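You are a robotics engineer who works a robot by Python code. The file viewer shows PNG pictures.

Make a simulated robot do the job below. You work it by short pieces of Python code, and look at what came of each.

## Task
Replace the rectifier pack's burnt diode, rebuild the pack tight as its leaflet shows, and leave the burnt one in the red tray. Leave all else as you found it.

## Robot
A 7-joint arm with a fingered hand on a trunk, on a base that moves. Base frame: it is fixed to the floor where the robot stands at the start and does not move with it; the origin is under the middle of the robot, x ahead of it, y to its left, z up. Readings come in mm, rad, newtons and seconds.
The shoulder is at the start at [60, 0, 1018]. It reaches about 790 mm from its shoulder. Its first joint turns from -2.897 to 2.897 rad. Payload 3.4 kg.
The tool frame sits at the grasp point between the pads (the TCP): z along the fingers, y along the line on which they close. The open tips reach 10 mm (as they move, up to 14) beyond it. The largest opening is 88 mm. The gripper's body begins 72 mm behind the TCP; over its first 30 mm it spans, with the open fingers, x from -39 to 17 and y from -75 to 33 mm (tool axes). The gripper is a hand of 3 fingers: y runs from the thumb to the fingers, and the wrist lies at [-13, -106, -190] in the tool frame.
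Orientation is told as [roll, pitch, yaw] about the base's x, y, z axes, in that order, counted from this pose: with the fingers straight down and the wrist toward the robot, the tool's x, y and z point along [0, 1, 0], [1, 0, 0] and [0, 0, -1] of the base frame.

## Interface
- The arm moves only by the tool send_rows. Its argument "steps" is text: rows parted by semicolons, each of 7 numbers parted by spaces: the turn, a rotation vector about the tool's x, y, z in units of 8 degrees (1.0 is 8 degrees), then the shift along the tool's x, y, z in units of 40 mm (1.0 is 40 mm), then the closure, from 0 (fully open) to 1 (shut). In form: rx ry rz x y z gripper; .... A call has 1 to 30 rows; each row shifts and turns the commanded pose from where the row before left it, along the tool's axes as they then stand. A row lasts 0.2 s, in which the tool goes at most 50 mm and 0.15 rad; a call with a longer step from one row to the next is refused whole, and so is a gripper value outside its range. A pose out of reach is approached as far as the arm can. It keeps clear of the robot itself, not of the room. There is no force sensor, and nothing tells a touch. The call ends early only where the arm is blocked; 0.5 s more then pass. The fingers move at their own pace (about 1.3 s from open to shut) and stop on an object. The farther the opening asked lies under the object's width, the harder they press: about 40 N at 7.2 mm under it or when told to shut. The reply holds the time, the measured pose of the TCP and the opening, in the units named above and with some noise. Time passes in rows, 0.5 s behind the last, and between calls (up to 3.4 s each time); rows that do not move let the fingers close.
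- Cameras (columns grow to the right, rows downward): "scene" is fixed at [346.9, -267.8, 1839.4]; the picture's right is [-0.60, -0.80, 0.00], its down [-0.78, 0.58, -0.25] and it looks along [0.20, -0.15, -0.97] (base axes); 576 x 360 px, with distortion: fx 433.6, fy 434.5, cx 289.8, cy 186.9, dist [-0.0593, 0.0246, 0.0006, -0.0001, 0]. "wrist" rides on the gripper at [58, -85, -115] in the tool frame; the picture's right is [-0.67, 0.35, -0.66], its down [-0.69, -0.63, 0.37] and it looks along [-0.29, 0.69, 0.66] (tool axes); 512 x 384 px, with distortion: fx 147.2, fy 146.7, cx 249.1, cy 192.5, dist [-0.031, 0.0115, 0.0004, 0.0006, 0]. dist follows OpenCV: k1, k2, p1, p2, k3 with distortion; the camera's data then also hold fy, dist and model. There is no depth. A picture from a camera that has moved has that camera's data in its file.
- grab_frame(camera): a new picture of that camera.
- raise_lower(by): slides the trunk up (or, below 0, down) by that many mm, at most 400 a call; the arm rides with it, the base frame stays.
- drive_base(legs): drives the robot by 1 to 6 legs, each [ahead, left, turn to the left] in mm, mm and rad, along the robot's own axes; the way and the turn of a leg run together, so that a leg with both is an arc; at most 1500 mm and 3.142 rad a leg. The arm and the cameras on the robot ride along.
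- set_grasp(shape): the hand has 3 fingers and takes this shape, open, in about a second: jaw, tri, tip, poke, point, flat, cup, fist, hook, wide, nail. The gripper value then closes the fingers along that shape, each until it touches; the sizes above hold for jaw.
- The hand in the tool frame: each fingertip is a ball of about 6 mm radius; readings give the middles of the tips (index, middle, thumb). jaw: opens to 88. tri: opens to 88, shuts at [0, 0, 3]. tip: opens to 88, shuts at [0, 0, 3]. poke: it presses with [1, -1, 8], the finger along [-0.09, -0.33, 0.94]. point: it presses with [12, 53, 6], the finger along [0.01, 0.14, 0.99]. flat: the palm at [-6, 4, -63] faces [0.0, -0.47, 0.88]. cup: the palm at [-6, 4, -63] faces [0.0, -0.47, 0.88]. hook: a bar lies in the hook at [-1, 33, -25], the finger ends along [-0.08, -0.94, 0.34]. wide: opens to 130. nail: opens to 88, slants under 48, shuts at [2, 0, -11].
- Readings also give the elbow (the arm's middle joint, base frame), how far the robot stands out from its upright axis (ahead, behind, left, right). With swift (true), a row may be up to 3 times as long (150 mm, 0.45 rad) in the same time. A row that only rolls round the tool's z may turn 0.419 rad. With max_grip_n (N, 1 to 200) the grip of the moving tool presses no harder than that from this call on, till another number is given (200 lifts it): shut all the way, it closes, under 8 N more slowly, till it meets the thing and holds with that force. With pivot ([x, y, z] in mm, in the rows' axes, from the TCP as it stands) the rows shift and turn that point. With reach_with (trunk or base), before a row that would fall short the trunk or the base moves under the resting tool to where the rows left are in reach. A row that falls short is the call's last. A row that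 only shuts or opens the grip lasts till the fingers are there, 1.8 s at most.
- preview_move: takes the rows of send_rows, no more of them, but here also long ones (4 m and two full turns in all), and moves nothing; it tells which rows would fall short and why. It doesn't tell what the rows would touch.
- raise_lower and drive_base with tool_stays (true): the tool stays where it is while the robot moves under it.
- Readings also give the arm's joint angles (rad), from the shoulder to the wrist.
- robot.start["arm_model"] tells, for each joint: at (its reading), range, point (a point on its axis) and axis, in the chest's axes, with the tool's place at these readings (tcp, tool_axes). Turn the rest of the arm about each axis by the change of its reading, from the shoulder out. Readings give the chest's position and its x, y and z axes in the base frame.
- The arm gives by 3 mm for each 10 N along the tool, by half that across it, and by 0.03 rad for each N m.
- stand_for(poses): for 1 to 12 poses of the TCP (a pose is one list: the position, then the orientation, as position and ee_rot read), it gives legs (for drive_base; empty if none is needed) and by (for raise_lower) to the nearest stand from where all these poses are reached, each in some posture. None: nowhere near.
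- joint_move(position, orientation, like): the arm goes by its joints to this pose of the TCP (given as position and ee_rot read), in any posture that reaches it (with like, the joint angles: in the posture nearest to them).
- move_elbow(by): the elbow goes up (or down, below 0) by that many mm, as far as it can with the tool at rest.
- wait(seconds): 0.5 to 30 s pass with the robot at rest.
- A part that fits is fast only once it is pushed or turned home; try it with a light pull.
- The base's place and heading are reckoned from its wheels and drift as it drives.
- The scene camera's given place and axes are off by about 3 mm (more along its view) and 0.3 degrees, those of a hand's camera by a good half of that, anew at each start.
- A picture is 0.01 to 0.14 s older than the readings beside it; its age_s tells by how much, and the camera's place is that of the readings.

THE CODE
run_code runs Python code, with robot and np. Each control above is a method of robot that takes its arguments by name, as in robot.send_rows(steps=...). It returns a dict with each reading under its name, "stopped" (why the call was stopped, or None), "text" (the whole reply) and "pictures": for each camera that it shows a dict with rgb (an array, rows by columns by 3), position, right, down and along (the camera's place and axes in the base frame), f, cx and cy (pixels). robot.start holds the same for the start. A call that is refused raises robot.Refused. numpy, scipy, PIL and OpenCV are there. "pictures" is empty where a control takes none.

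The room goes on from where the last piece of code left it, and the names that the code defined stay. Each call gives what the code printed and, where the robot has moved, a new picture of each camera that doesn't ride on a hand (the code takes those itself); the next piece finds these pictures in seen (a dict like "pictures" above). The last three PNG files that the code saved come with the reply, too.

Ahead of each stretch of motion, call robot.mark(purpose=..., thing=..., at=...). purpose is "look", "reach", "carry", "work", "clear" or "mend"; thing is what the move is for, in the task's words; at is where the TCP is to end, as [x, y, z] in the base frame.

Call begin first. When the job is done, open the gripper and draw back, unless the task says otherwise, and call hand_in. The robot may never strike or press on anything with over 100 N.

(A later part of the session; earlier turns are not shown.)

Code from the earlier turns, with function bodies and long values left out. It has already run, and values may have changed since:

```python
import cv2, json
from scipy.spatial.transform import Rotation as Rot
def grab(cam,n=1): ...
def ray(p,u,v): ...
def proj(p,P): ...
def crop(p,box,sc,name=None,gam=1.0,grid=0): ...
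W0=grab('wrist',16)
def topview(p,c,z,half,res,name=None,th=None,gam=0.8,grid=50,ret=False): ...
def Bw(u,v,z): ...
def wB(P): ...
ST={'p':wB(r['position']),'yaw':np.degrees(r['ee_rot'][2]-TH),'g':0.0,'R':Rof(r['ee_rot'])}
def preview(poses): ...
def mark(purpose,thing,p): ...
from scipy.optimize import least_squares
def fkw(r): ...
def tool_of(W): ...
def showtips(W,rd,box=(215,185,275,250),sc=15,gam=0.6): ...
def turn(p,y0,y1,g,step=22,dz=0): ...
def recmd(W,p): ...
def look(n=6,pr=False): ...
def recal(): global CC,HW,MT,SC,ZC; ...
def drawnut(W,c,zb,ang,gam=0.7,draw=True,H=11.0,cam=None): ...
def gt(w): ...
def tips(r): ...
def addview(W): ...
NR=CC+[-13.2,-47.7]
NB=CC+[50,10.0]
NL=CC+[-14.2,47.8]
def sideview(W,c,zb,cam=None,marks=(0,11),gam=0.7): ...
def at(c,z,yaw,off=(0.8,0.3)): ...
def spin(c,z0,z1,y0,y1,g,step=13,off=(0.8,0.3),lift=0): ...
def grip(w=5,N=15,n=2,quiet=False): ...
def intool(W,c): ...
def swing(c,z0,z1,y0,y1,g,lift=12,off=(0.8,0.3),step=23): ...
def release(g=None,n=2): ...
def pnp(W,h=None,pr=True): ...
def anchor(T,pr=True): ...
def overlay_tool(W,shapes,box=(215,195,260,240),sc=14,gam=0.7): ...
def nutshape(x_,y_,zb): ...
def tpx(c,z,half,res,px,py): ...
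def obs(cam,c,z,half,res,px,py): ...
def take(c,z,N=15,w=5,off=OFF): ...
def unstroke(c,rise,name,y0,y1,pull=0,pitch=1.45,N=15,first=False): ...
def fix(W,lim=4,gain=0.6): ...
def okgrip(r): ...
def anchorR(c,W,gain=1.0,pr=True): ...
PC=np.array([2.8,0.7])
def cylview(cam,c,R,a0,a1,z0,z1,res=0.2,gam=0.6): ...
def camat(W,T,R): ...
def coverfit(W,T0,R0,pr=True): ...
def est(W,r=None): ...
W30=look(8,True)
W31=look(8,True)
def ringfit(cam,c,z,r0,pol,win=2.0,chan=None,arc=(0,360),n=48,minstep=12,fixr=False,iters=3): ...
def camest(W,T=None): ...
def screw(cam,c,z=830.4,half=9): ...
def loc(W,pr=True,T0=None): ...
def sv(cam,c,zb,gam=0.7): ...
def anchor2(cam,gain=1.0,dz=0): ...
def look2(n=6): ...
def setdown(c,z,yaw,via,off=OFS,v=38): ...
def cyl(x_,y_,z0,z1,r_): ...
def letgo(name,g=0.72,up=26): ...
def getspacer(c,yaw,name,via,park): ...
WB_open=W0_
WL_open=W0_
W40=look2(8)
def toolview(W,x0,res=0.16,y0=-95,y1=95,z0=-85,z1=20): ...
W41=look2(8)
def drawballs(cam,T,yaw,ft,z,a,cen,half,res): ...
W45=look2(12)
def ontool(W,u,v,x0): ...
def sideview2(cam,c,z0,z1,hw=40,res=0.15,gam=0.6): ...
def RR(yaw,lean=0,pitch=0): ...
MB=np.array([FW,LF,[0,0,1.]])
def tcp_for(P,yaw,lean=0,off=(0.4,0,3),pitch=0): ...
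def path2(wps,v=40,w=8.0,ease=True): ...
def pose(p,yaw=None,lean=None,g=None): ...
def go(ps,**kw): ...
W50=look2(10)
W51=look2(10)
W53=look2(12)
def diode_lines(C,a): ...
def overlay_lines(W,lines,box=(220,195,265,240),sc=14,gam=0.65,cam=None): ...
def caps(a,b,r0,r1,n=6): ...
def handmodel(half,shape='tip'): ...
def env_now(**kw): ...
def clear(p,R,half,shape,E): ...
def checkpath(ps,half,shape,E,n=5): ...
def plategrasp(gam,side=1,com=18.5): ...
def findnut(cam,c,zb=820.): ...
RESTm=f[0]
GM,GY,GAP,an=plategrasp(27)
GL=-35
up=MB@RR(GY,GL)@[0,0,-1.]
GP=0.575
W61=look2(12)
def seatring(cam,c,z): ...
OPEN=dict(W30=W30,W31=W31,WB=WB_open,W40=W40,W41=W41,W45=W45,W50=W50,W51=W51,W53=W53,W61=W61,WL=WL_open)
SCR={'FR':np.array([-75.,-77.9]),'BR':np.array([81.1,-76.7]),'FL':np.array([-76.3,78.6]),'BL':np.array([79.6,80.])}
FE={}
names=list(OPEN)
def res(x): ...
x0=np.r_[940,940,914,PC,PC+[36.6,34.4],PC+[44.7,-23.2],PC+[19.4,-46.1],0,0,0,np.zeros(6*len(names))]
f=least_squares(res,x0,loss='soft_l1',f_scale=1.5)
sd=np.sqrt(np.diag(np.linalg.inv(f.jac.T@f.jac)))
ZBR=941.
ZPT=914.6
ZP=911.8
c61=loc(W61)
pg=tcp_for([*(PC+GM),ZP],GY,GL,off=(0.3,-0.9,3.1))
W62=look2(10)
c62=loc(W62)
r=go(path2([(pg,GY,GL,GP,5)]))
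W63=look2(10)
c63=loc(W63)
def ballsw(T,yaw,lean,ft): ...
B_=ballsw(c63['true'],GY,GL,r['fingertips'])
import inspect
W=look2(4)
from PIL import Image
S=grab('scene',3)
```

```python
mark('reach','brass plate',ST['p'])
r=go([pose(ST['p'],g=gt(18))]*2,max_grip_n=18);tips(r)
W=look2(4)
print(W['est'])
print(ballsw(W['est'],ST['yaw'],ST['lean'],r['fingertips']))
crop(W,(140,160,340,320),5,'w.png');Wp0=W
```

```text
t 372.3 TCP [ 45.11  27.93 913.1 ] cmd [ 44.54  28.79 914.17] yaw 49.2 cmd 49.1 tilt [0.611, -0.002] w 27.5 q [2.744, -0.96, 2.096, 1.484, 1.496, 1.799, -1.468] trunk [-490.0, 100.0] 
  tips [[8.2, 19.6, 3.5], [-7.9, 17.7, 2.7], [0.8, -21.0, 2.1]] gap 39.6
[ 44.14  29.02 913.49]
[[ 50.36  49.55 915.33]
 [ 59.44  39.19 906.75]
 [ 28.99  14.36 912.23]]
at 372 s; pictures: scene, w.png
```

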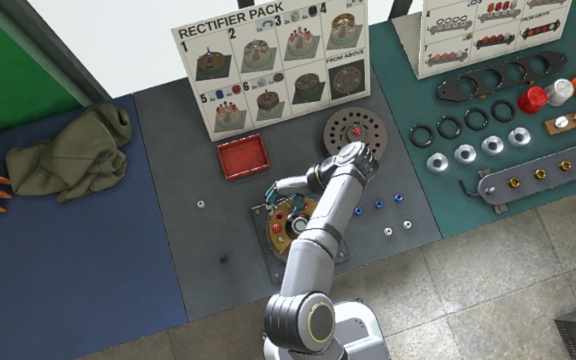

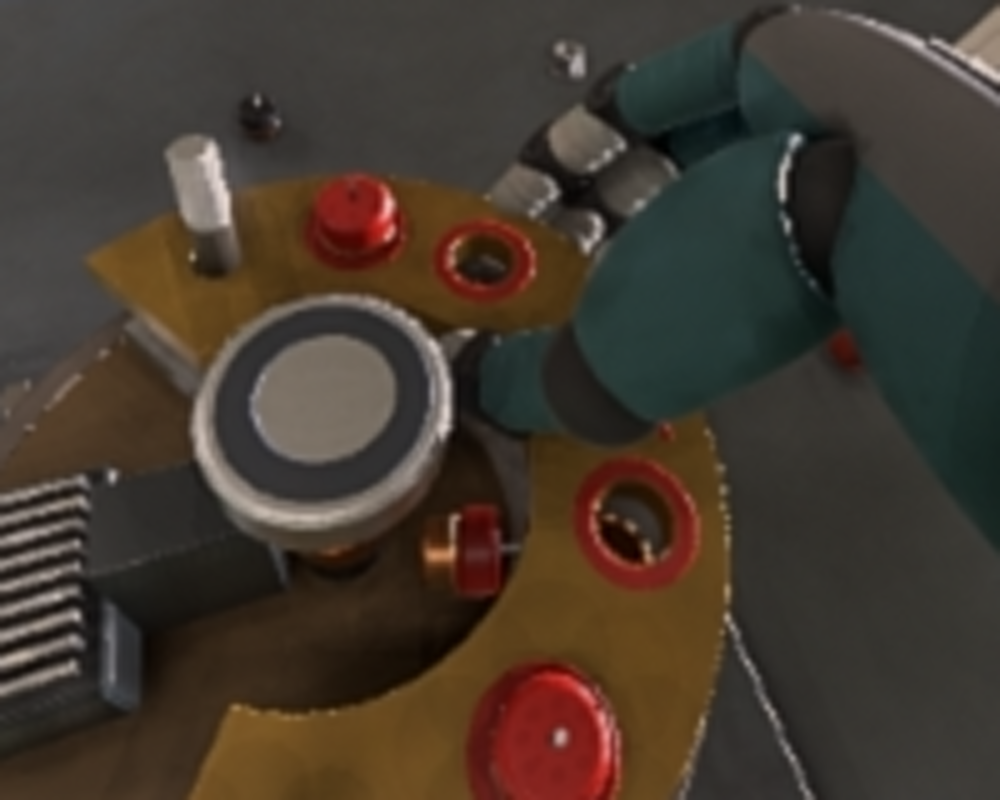

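```python
p0=ST['p'].copy();PG0=p0.copy();PGest=W['est'].copy()
mark('carry','brass plate',p0+[0,0,10])
r=go([pose(p0+[0,0,dz]) for dz in(1.5,4,7,10)]);tips(r)
W=look2(4)
print(W['est'])
print(ballsw(W['est'],ST['yaw'],ST['lean'],r['fingertips']))
crop(W,(120,160,340,380),4,'w.png');Wp1=W
crop(Wp0,(120,160,340,380),4,'w0.png');
```

```text
t 373.7 TCP [ 44.64  27.45 923.4 ] cmd [ 44.54  28.79 924.17] yaw 49.0 cmd 49.1 tilt [0.612, -0.005] w 25.5 q [2.74, -0.942, 2.087, 1.482, 1.489, 1.808, -1.454] trunk [-490.0, 100.0] 
  tips [[6.7, 19.8, 3.7], [-7.3, 16.6, 2.5], [-0.2, -21.5, 2.7]] gap 39.7
[ 43.68  28.36 923.48]
[[ 50.89  48.31 924.3 ]
 [ 57.98  37.94 917.25]
 [ 28.57  13.01 921.16]]
at 374 s; pictures: scene, w.png, w0.png
```

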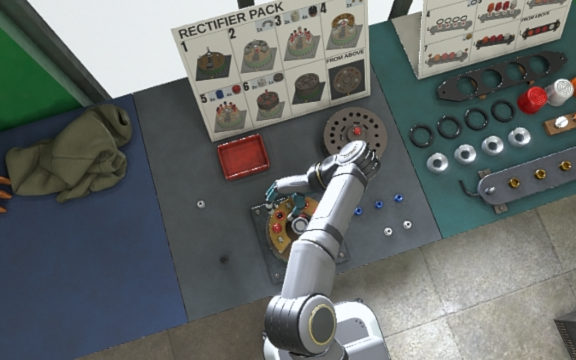

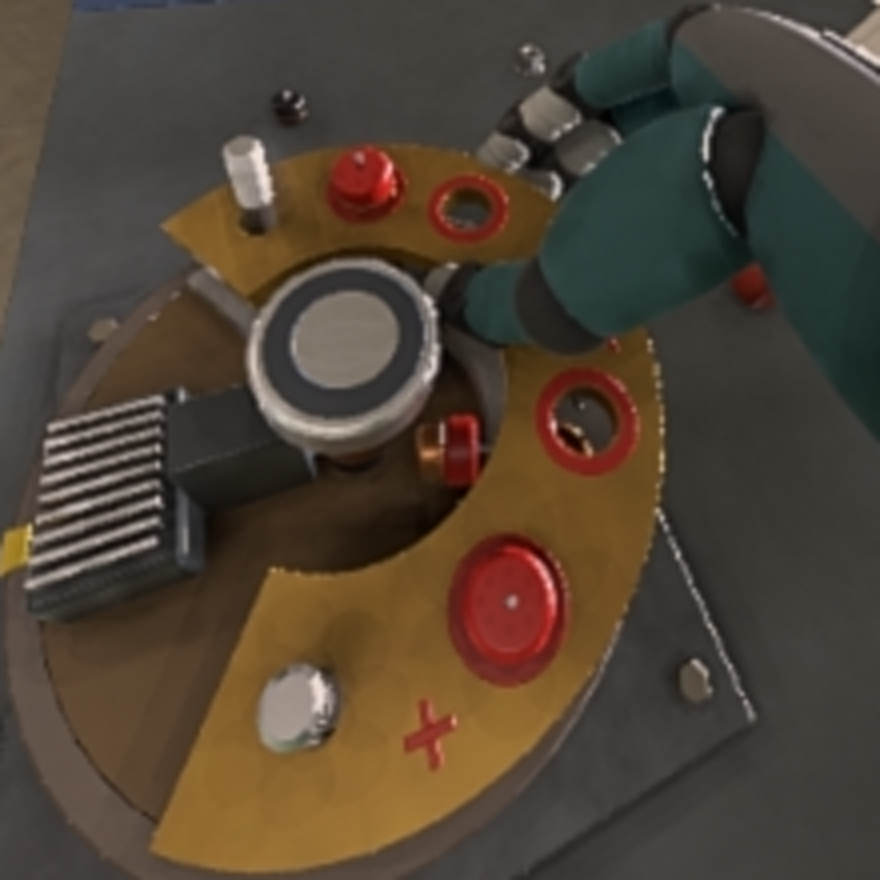

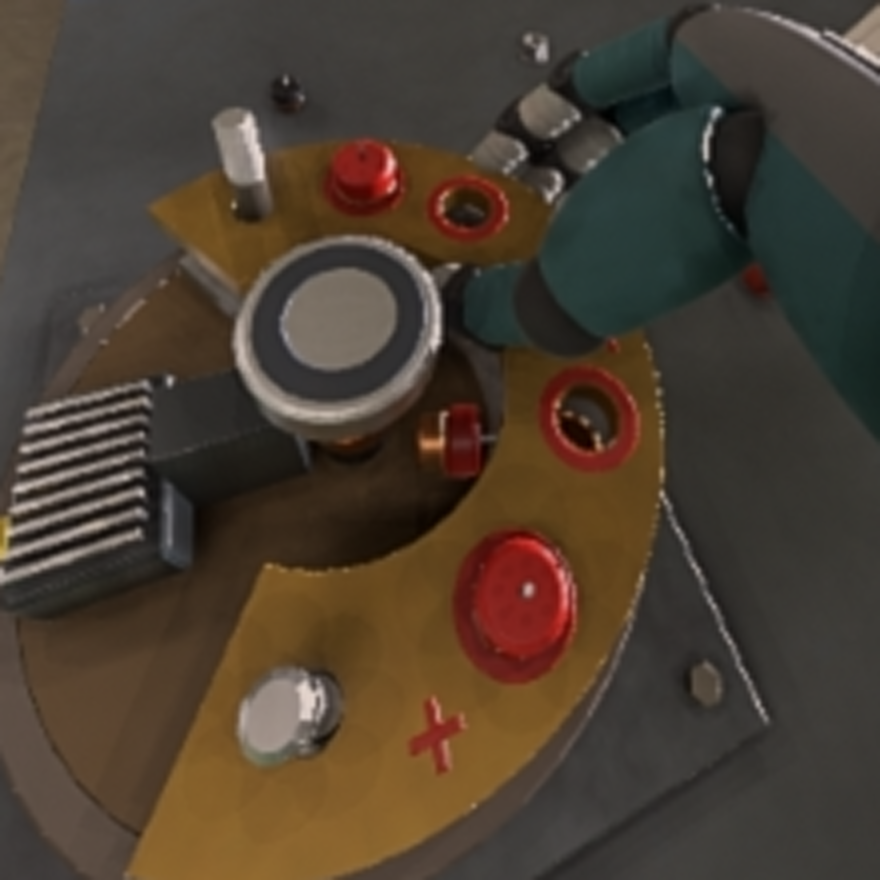

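```python
crop(Wp0,(140,180,310,384),6,'w0.png',grid=10);crop(Wp1,(140,180,310,384),6,'w1.png',grid=10);
```

```text
at 374 s; pictures: w0.png, w1.png
```

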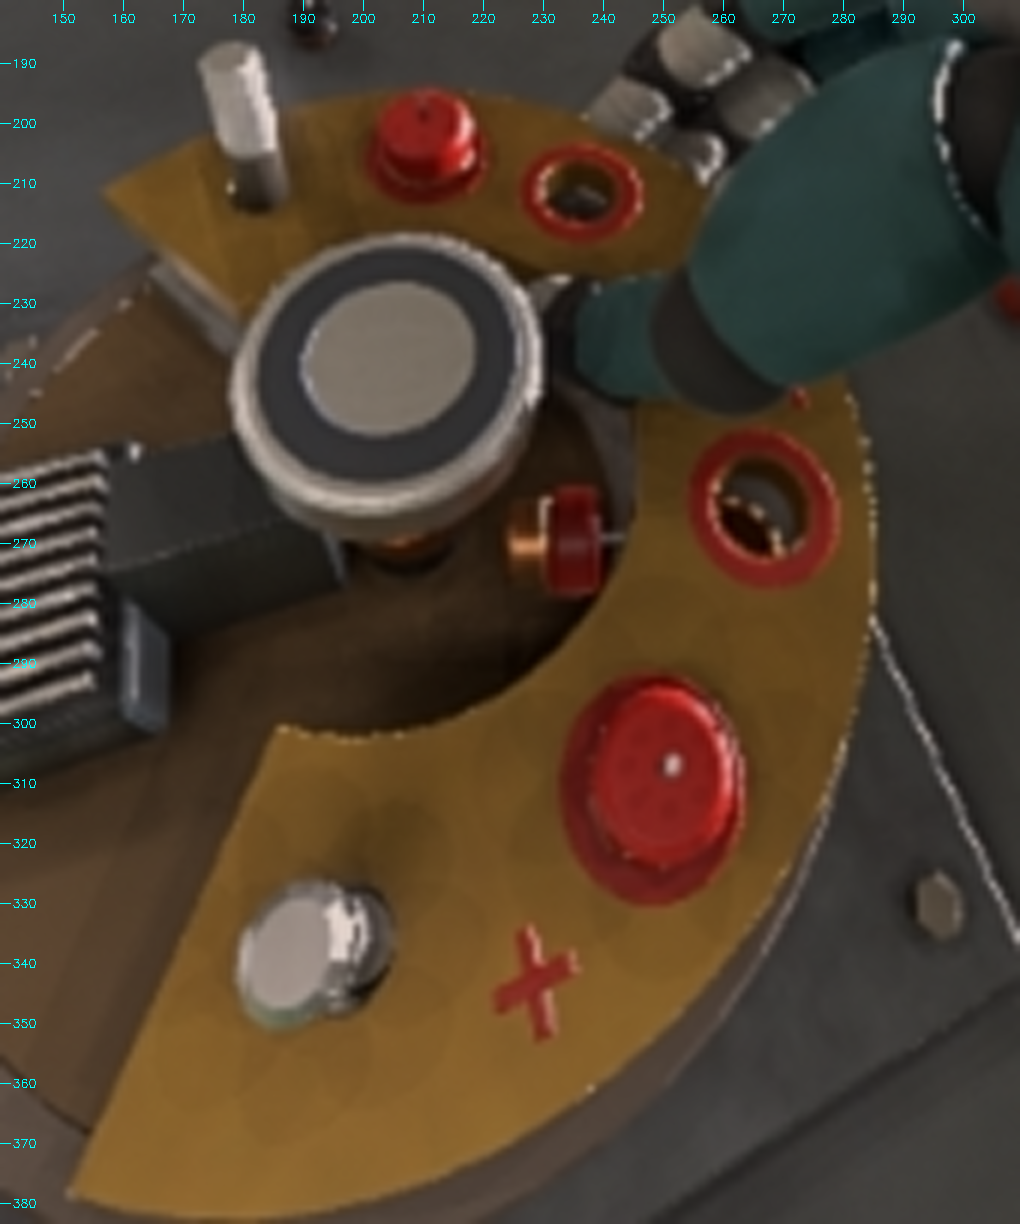

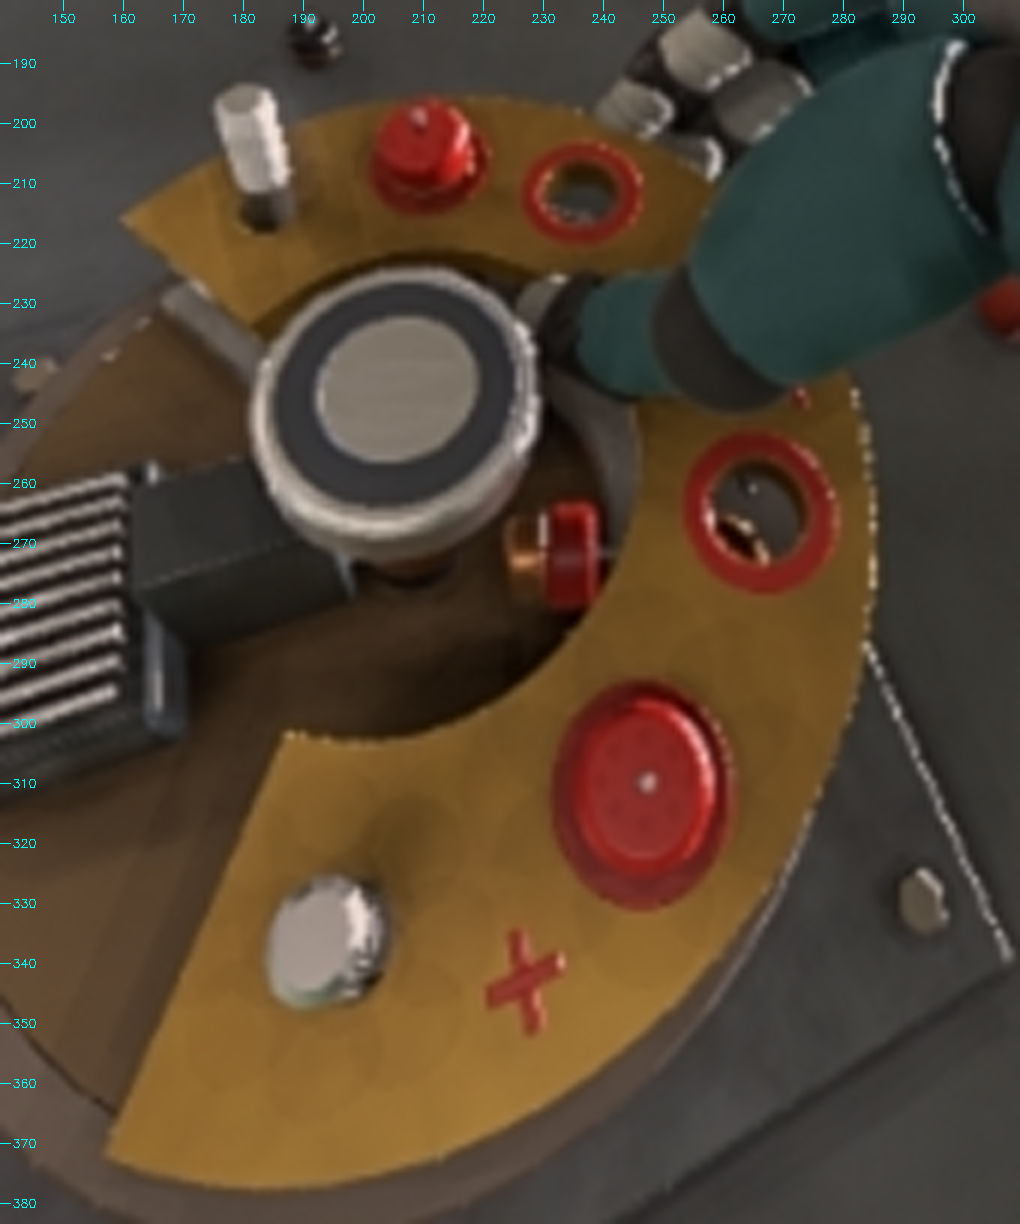

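```python
from scipy.optimize import least_squares
def px(X,Y,x0=140,y0=180,sc=6): return np.array([X/sc+x0-.5,Y/sc+y0-.5])
A0=[(101,189),(581,192),(764,507),(652,788),(535,982),(277,726),(67,1194),(425,158)]
A1=[(121,219),(582,193),(761,512),(643,794),(525,982),(286,734),(105,1156),(428,167)]
cam0=loc(Wp0);cam1=loc(Wp1)
def onplane(cam,uv,z):
    d=ray(cam,*uv);o=np.array(cam['position']);return wB(o+d*(z-o[2])/d[2])
PF=np.array([onplane(cam0,px(*a),ZPT) for a in A0]);PFl=PF-np.r_[PC,ZPT];print(PFl)
def platefit(cam,uvs,idx=None,x0=None):
    idx=list(range(len(uvs))) if idx is None else idx
    def f(x):
        P=PFl[idx]@Rot.from_rotvec(x[3:]).as_matrix().T+x[:3]
        return (proj(cam,np.array([Bw(*p) for p in P]))-uvs).ravel()
    s=least_squares(f,np.r_[PC,ZPT,0,0,0] if x0 is None else x0);return s.x,np.std(s.fun)
x,e=platefit(cam1,np.array([px(*a) for a in A1]));print(x[:3],np.degrees(x[3:]),e)
Rp=Rot.from_rotvec(x[3:]).as_matrix()
for n,c in(('NR',NR),('NB',NB),('NL',NL)): print(n,Rp@np.r_[np.array(c)-PC,0]+x[:3]-np.r_[c,ZPT])
```

```text
loc [ 44.1   29.94 913.49] vs cmd [-0.45  1.16 -0.67] vs est [-0.04  0.92  0.  ] [(np.float64(9.74), 48), (np.float64(15.02), 47)]
  loc [ 43.77  29.13 923.48] vs cmd [-0.78  0.34 -0.68] vs est [0.08 0.77 0.  ] [(np.float64(9.79), 48), (np.float64(15.0), 48)]
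[[-39.21  54.33   0.  ]
 [ 36.41  35.88   0.  ]
 [ 45.58 -22.48   0.  ]
 [ 20.09 -46.59   0.  ]
 [  3.74 -57.12   0.  ]
 [-18.17 -27.61   0.  ]
 [-36.31 -55.2    0.  ]
 [ 11.68  49.41   0.  ]]
[  2.34   0.21 919.04] [ 1.44 -7.58 -0.84] 0.1369968226035425
NR [-0.96 -0.25  1.36]
NB [-0.77 -1.3  11.18]
NL [ 0.29 -0.27  3.71]
at 374 s; pictures: none, as the robot has not moved
```

```python
def platealign(W,cam,x0,pr=True):
    """dense fit of the plate's top face to the reference picture"""
    import scipy.ndimage as ndi
    def feat(a):
        a=a.astype(np.float32)+8;s=a.sum(-1,keepdims=True);c=a/s
        return np.stack([(c[...,0]-c[...,2])*3,(c[...,0]-c[...,1])*3],-1)
    F=feat(W['rgb']);x=np.array(x0,float)
    for sg in(2.0,0.8):
        Fs=np.stack([ndi.gaussian_filter(F[...,k],sg) for k in(0,1)],-1)
        F0=feat(Wp0['rgb']);F0=np.stack([ndi.gaussian_filter(F0[...,k],sg) for k in(0,1)],-1)
        ref=np.stack([ndi.map_coordinates(F0[...,k],UV0[:,::-1].T,order=1) for k in(0,1)],-1)
        def f(x):
            P=PS@Rot.from_rotvec(x[3:]/100).as_matrix().T+x[:3]
            uv=proj(cam,(P@MBi.T)+B0)
            v=np.stack([ndi.map_coordinates(Fs[...,k],uv[:,::-1].T,order=1,mode='nearest') for k in(0,1)],-1)
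            return (v-ref).ravel()
        s=least_squares(f,np.r_[x[:3],x[3:]*100],loss='soft_l1',f_scale=0.08,diff_step=None,x_scale=1.0,jac=lambda x:np.stack([(f(x+e*0.05)-f(x-e*0.05))/0.1 for e in np.eye(6)],1))
        x=np.r_[s.x[:3],s.x[3:]/100]
    if pr:
        print('plate',x[:3],'rot',np.degrees(x[3:]),'rms %.3f'%np.std(s.fun));Rp=Rot.from_rotvec(x[3:]).as_matrix()
        for n,c in(('NR',NR),('NB',NB),('NL',NL)): print('  ',n,Rp@np.r_[np.array(c)-PC,0]+x[:3]-np.r_[c,ZPT])
    return x
B0=Bw(0,0,0);MBi=np.stack([Bw(1,0,0)-B0,Bw(0,1,0)-B0,Bw(0,0,1)-B0],1)
# sample points on the plate's face: rings, plus mark, near edges
pts=[]
for c in PFl[[1,2]]:
    for rr in np.arange(7.5,13.1,0.7):
        for t in np.arange(0,360,8): pts.append(c+[rr*np.cos(np.radians(t)),rr*np.sin(np.radians(t)),0])
for rr in np.arange(9.5,13.1,0.7):
    for t in np.arange(0,360,8): pts.append(PFl[3]+[rr*np.cos(np.radians(t)),rr*np.sin(np.radians(t)),0])
for a in np.arange(-6,6.1,0.8):
    for b in np.arange(-6,6.1,0.8): pts.append(PFl[4]+[a,b,0])
for t in np.r_[np.arange(-124,-15,1.5),np.arange(106,126,1.5),np.arange(55,70,1.5)]:
    for rr in np.arange(63,69.1,1): pts.append([rr*np.cos(np.radians(t)),rr*np.sin(np.radians(t)),0])
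for a,b in((PFl[5],PFl[6]),(PFl[0],PFl[0]*0.72)):
    d=(b-a)/np.linalg.norm(b-a);nn=np.array([-d[1],d[0],0])
    for s_ in np.linspace(0,1,30):
        for k in np.arange(-2,2.1,1): pts.append(a+(b-a)*s_+k*nn)
PS=np.array(pts,float);UV0=proj(cam0,(PS+np.r_[PC,ZPT])@MBi.T+B0)
x1=platealign(Wp1,cam1,x)
r=go([pose(p0+[0,0,dz]) for dz in(12,14.5,16)]);tips(r)
W=look2(4);cam2=loc(W);Wp2=W
x2=platealign(W,cam2,x1+[0,0,5,0,0,0])
print(ballsw(cam2['true'],ST['yaw'],ST['lean'],r['fingertips']))
crop(W,(140,180,310,384),6,'w.png',grid=10);
```

```text
plate [  2.51   0.41 919.28] rot [ 1.23 -6.67 -0.97] rms 0.068
   NR [-0.94 -0.02  1.98]
   NB [-0.48 -1.18 10.61]
   NL [ 0.55 -0.04  4.01]
t 374.7 TCP [ 44.56  28.59 927.8 ] cmd [ 44.54  28.79 930.17] yaw 49.0 cmd 49.1 tilt [0.612, -0.005] w 24.4 q [2.738, -0.935, 2.082, 1.478, 1.487, 1.813, -1.443] trunk [-490.0, 100.0] 
  tips [[6.7, 19.8, 3.7], [-7.2, 16.5, 3.0], [-0.1, -21.0, 1.1]] gap 39.1
  loc [ 43.87  29.12 928.55] vs cmd [-0.68  0.34 -1.61] vs est [-0.46 -0.44  0.  ] [(np.float64(9.78), 48), (np.float64(15.02), 47)]
plate [  2.58   0.69 923.67] rot [ 1.62 -7.17 -1.22] rms 0.072
   NR [-1.03  0.35  5.91]
   NB [-0.42 -1.14 15.49]
   NL [0.83 0.31 8.61]
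[[ 51.07  49.08 929.37]
 [ 57.82  38.87 921.97]
 [ 29.71  13.6  927.6 ]]
at 375 s; pictures: scene, w.png
```

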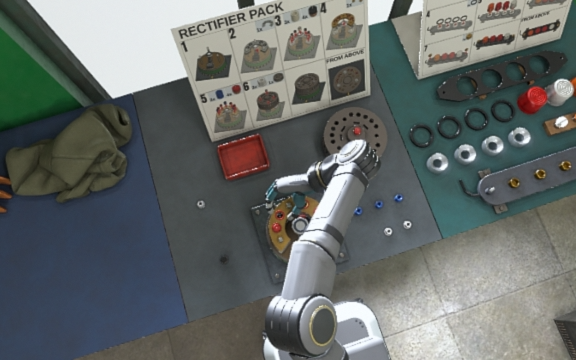

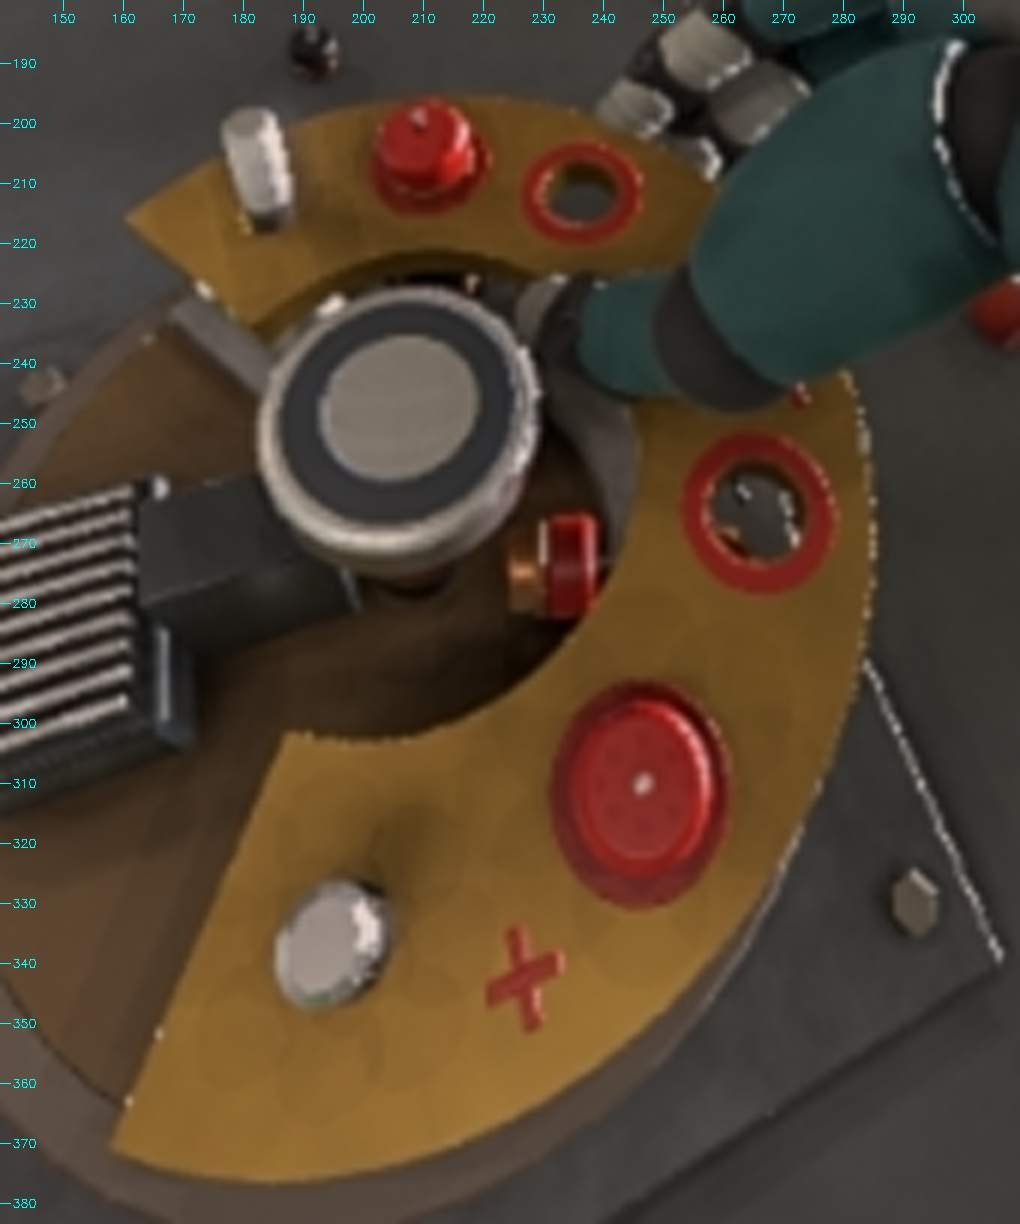

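```python
r=robot.wait(seconds=3);LAST=r;tips(r);print(r['width'])
W=look2(4);cam3=loc(W);Wp3=W
x3=platealign(W,cam3,x2)
print(ballsw(cam3['true'],ST['yaw'],ST['lean'],r['fingertips']))
a=np.concatenate([crop(w,(215,185,285,255),7) for w in(Wp0,Wp1)],1);b=np.concatenate([crop(w,(215,185,285,255),7) for w in(Wp2,Wp3)],1)
Image.fromarray(np.concatenate([a,b],0)).save('w.png')
```

```text
tips [[6.7, 19.8, 3.7], [-7.2, 16.5, 3.0], [-0.1, -21.0, 1.1]] gap 39.1
24.1
  loc [ 43.87  29.25 928.91] vs cmd [-0.67  0.47 -1.26] vs est [-0.45 -0.36  0.  ] [(np.float64(9.8), 48), (np.float64(15.02), 47)]
plate [  2.6    0.83 924.  ] rot [ 1.71 -7.13 -1.23] rms 0.070
   NR [-1.02  0.49  6.18]
   NB [-0.39 -1.03 15.8 ]
   NL [0.86 0.44 9.03]
[[ 51.08  49.21 929.72]
 [ 57.83  39.   922.32]
 [ 29.72  13.73 927.95]]
at 378 s; pictures: scene, w.png
```

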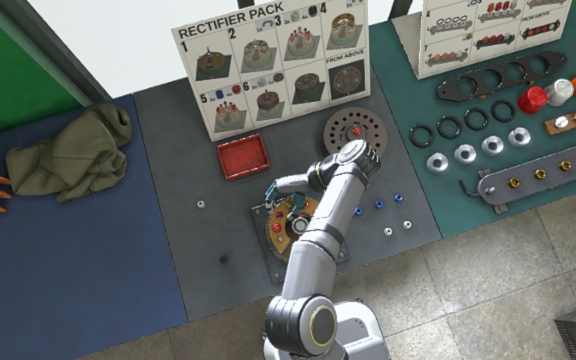

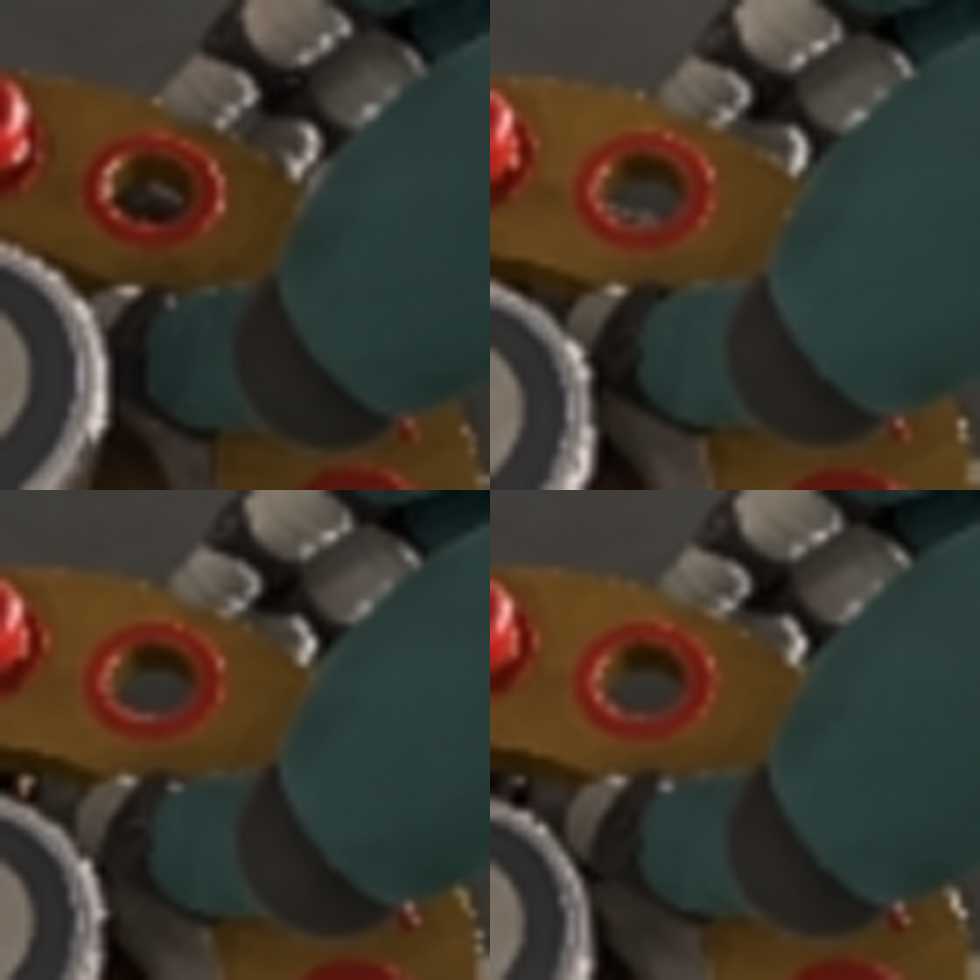

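```python
mark('carry','brass plate',p0+[0,0,66])
ps=[pose(p0+[0.3,0,dz]) for dz in(18,22,27,32,37,42,47,52,57,62,66)]
preview(ps)
r=go(ps);tips(r)
W=look2(4);cam4=loc(W);Wp4=W
x4=platealign(W,cam4,x3+[0,0,50,0,0,0])
crop(W,(120,160,340,384),4.5,'w.png');print(RESTm)
```

```text
11 every row is in reach
fingertips at the last pose, as now bent (base frame): [[521.0, -347.0, 981.0], [524.0, -359.0, 973.0], [489.0, -373.0, 978.0]]
t 380.4 TCP [ 44.09  28.11 978.8 ] cmd [ 44.84  28.79 980.17] yaw 49.2 cmd 49.1 tilt [0.611, -0.004] w 20.0 q [2.731, -0.859, 2.035, 1.414, 1.449, 1.876, -1.347] trunk [-490.0, 100.0] 
  tips [[8.2, 15.9, 3.1], [-7.3, 15.8, 2.6], [0.4, -16.4, 1.4]] gap 32.2
  loc [ 44.15  28.5  979.64] vs cmd [-0.69 -0.29 -0.53] vs est [-0.12  0.26  0.  ] [(np.float64(9.72), 48), (np.float64(14.87), 48)]
plate [ -6.44  -1.34 950.24] rot [ 66.5  -38.26   1.44] rms 0.308
   NR [ 10.21  30.   -11.25]
   NB [-22.18 -23.29  68.46]
   NL [-23.14 -24.97  68.11]
[140.61 203.37]
at 380 s; pictures: scene, w.png
```

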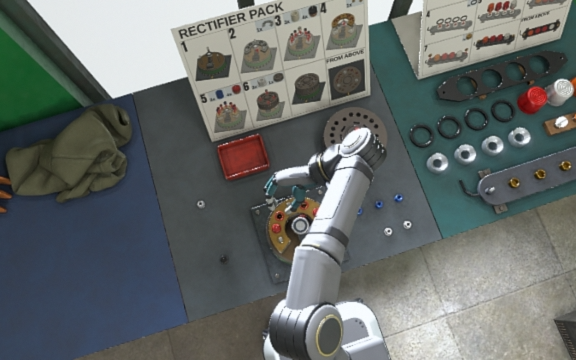

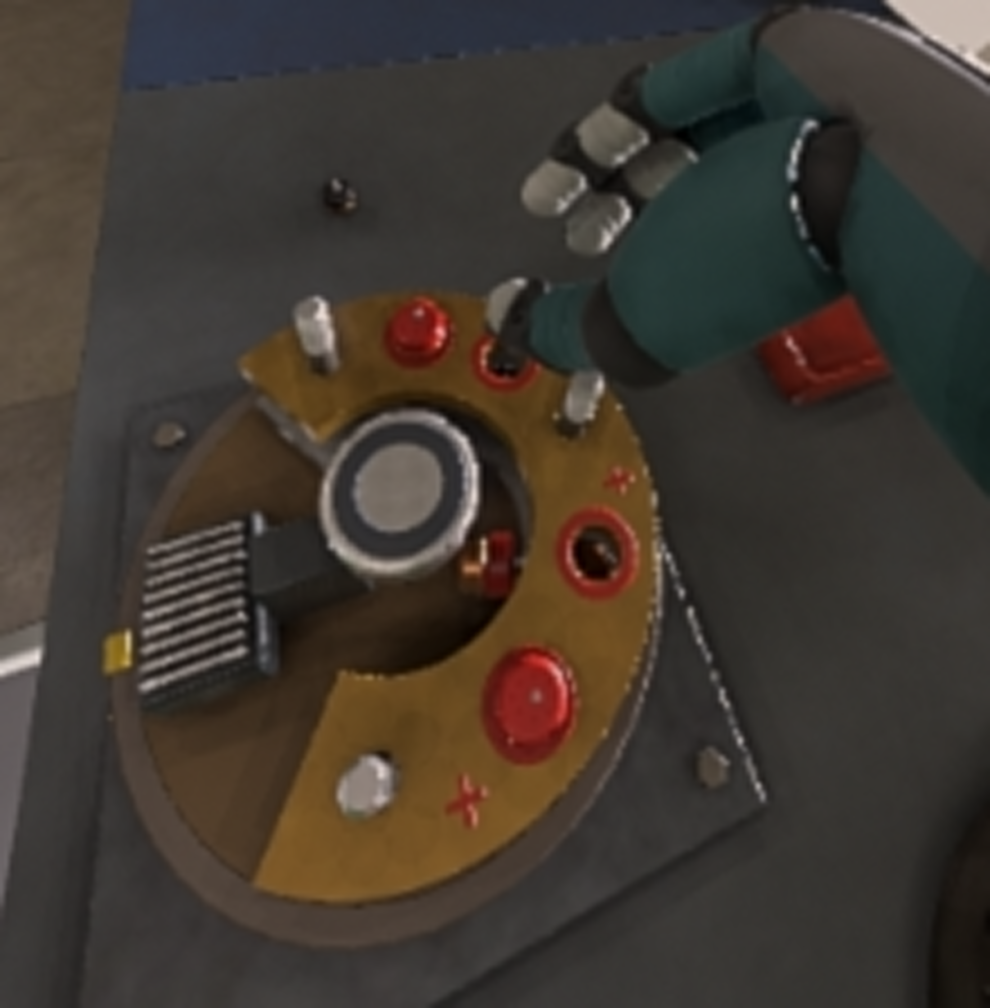

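```python
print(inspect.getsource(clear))
import re
src=inspect.getsource(clear)
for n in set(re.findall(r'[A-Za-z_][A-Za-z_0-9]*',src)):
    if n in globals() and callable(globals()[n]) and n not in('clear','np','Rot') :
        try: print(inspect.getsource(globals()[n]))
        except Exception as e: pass
xh=platealign(W,cam4,np.r_[PC,ZPT,0,0,0])
crop(W,(150,200,290,370),7,'w.png',gam=0.7);
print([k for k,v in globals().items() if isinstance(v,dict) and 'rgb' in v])
```

```text
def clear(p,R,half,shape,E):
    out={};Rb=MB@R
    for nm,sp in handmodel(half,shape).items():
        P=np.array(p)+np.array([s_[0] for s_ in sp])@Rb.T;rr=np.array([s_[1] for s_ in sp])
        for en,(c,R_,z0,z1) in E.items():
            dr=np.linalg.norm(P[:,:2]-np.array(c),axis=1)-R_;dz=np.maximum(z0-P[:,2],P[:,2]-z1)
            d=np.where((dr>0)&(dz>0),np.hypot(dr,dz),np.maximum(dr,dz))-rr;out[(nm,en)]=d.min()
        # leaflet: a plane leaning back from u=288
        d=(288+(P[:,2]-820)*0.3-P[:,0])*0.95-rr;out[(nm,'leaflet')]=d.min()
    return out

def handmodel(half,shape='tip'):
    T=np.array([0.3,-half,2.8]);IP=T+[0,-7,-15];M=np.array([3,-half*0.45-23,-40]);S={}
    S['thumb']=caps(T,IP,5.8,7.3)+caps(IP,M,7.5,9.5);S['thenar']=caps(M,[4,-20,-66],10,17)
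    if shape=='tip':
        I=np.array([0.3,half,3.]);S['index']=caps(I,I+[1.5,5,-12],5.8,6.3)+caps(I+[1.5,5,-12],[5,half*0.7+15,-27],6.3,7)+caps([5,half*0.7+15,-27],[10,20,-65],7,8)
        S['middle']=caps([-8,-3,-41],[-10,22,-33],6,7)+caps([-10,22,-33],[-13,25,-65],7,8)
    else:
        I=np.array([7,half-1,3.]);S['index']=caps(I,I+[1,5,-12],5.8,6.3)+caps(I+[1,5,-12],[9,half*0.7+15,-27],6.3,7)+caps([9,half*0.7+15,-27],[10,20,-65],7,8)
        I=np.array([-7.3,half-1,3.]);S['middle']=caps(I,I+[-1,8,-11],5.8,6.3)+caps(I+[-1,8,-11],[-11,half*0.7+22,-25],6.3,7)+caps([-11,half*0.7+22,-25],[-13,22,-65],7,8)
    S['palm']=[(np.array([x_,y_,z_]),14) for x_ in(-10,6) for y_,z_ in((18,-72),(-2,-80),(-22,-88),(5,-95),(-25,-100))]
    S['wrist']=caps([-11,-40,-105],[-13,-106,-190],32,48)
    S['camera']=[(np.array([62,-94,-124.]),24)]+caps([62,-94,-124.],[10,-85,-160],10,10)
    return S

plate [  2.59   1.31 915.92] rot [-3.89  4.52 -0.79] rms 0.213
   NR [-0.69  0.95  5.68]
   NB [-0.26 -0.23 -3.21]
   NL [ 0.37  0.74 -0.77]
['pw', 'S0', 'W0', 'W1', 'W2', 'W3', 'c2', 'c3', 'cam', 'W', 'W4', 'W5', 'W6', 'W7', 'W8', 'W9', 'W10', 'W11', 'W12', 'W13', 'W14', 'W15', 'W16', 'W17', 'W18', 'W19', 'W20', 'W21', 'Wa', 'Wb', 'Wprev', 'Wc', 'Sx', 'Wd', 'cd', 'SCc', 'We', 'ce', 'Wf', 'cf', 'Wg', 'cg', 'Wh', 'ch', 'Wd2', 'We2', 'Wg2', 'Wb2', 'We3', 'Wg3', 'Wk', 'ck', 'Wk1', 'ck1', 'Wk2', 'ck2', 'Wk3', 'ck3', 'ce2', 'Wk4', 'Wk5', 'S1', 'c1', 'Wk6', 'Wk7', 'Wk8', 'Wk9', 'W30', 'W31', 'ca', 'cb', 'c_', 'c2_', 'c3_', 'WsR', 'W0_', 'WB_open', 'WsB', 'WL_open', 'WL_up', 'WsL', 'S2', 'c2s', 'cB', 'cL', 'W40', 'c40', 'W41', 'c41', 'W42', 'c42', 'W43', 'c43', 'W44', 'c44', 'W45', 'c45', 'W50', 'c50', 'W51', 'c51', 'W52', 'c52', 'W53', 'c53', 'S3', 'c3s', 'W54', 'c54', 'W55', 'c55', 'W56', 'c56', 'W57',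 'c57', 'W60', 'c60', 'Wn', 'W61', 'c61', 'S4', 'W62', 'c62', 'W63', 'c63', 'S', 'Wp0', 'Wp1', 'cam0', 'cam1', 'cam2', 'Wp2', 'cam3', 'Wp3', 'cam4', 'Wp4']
at 380 s; pictures: w.png
```

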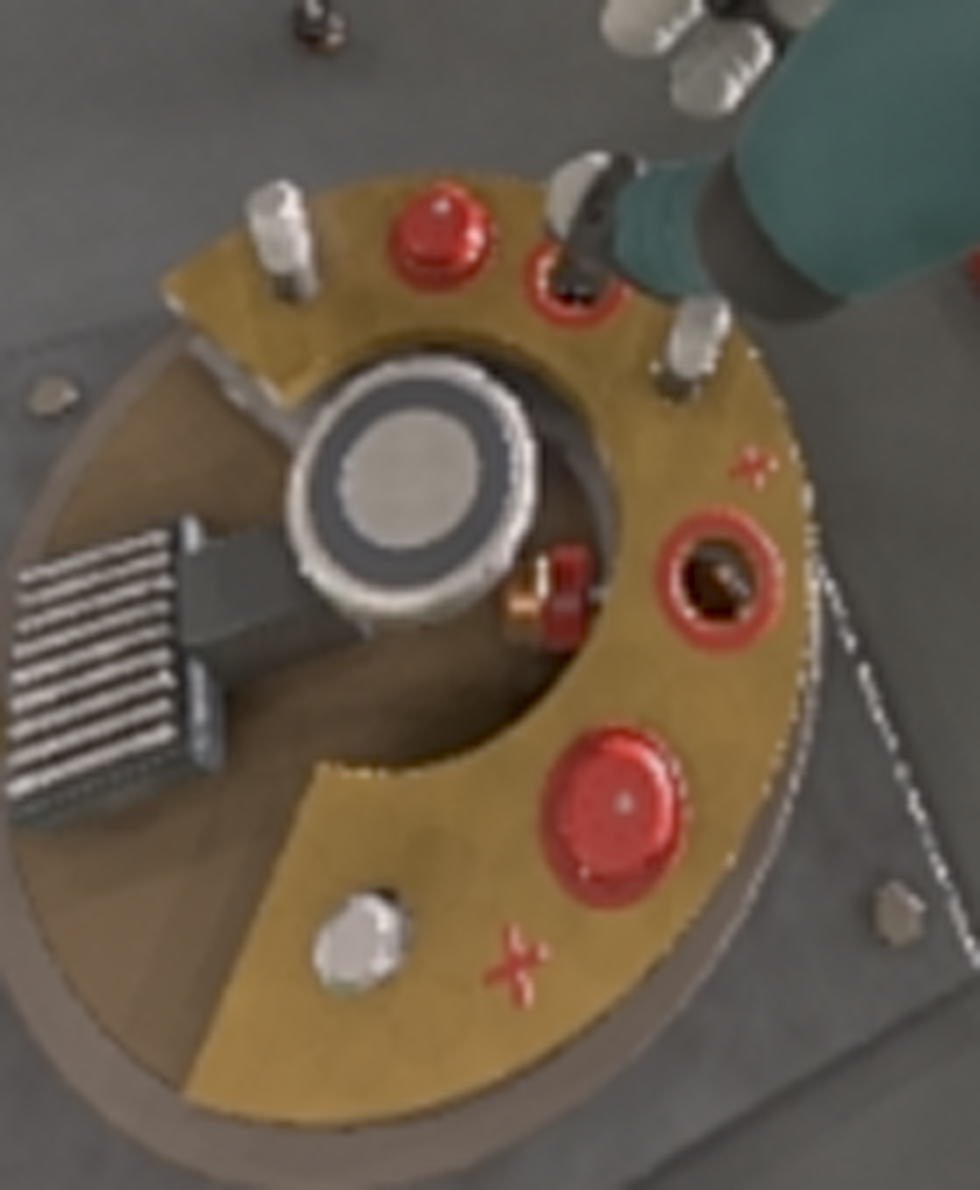

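```python
A=[(163,288),(578,283),(717,580),(614,817),(516,965),(319,766),(185,1095),(441,245)]
x,e=platefit(cam4,np.array([px(*a,150,200,7) for a in A]));print(x[:3],np.degrees(x[3:]),e)
xh=platealign(W,cam4,x)
topview(cam4,Bw(*PC,0),ZPT,80,0.16,'t.png',grid=20)
```

```text
[  2.93   1.48 913.2 ] [-0.81 -0.73 -0.95] 0.24189176333704215
plate [  2.59   1.31 915.92] rot [-3.89  4.53 -0.79] rms 0.213
   NR [-0.69  0.95  5.68]
   NB [-0.26 -0.23 -3.21]
   NL [ 0.37  0.74 -0.76]
at 380 s; pictures: t.png
```

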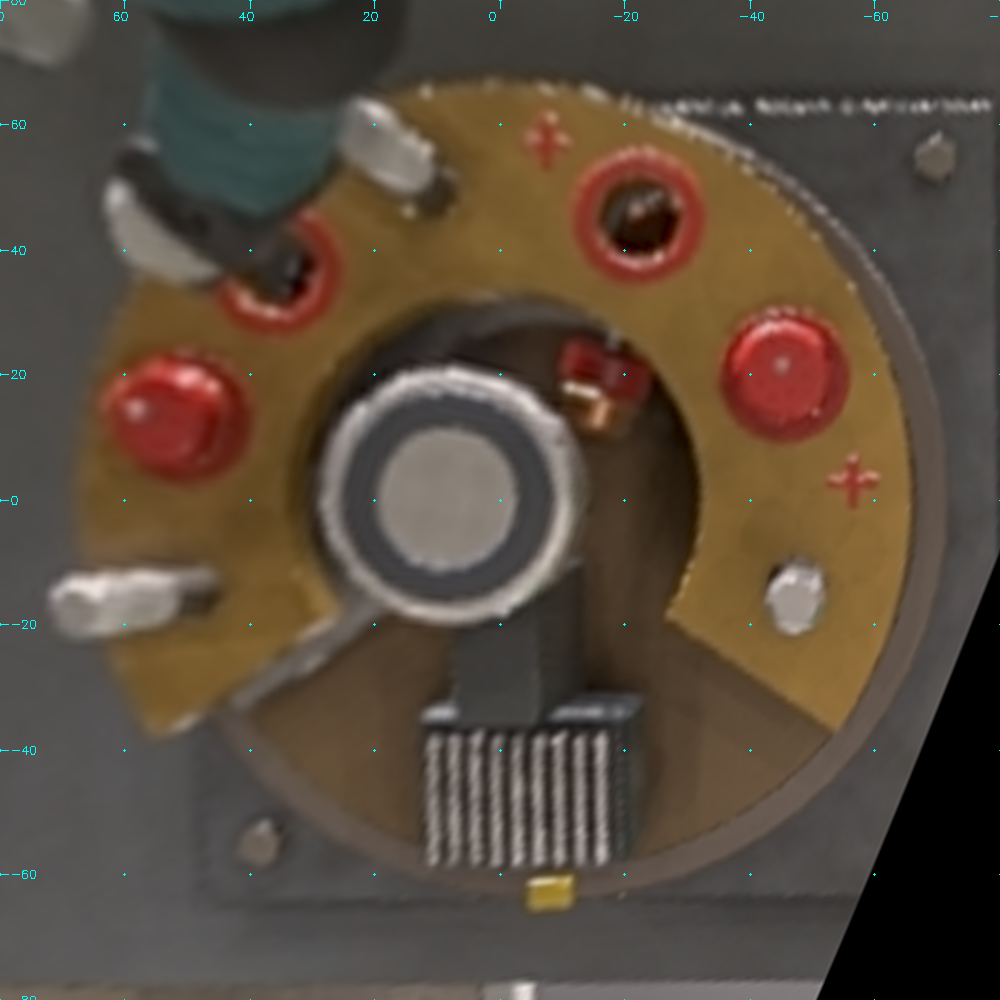

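```python
ims=[]
for nm in ['W0','W1','W2','W3','W4','W40','W41','W42','W43','W44','W45','W50','W51']:
    w=globals()[nm];a=crop(w,(170,110,340,300),1.6,gam=0.7);cv2.putText(a,nm,(5,15),0,0.5,(255,255,0),1);ims.append(a)
while len(ims)%5: ims.append(ims[0]*0)
Image.fromarray(np.concatenate([np.concatenate(ims[i:i+5],1) for i in range(0,len(ims),5)],0)).save('a.png')
a,f=toolview(W0,0);Image.fromarray(a).save('b.png')
crop(W0,(170,130,330,310),6,'c.png',gam=0.6);print(robot.start['fingertips'],robot.start['shape'])
```

```text
[[5.0, 48.7, 1.9], [-9.4, 50.5, 3.3], [0.3, -50.4, 0.5]] jaw
at 380 s; pictures: a.png, b.png, c.png
```

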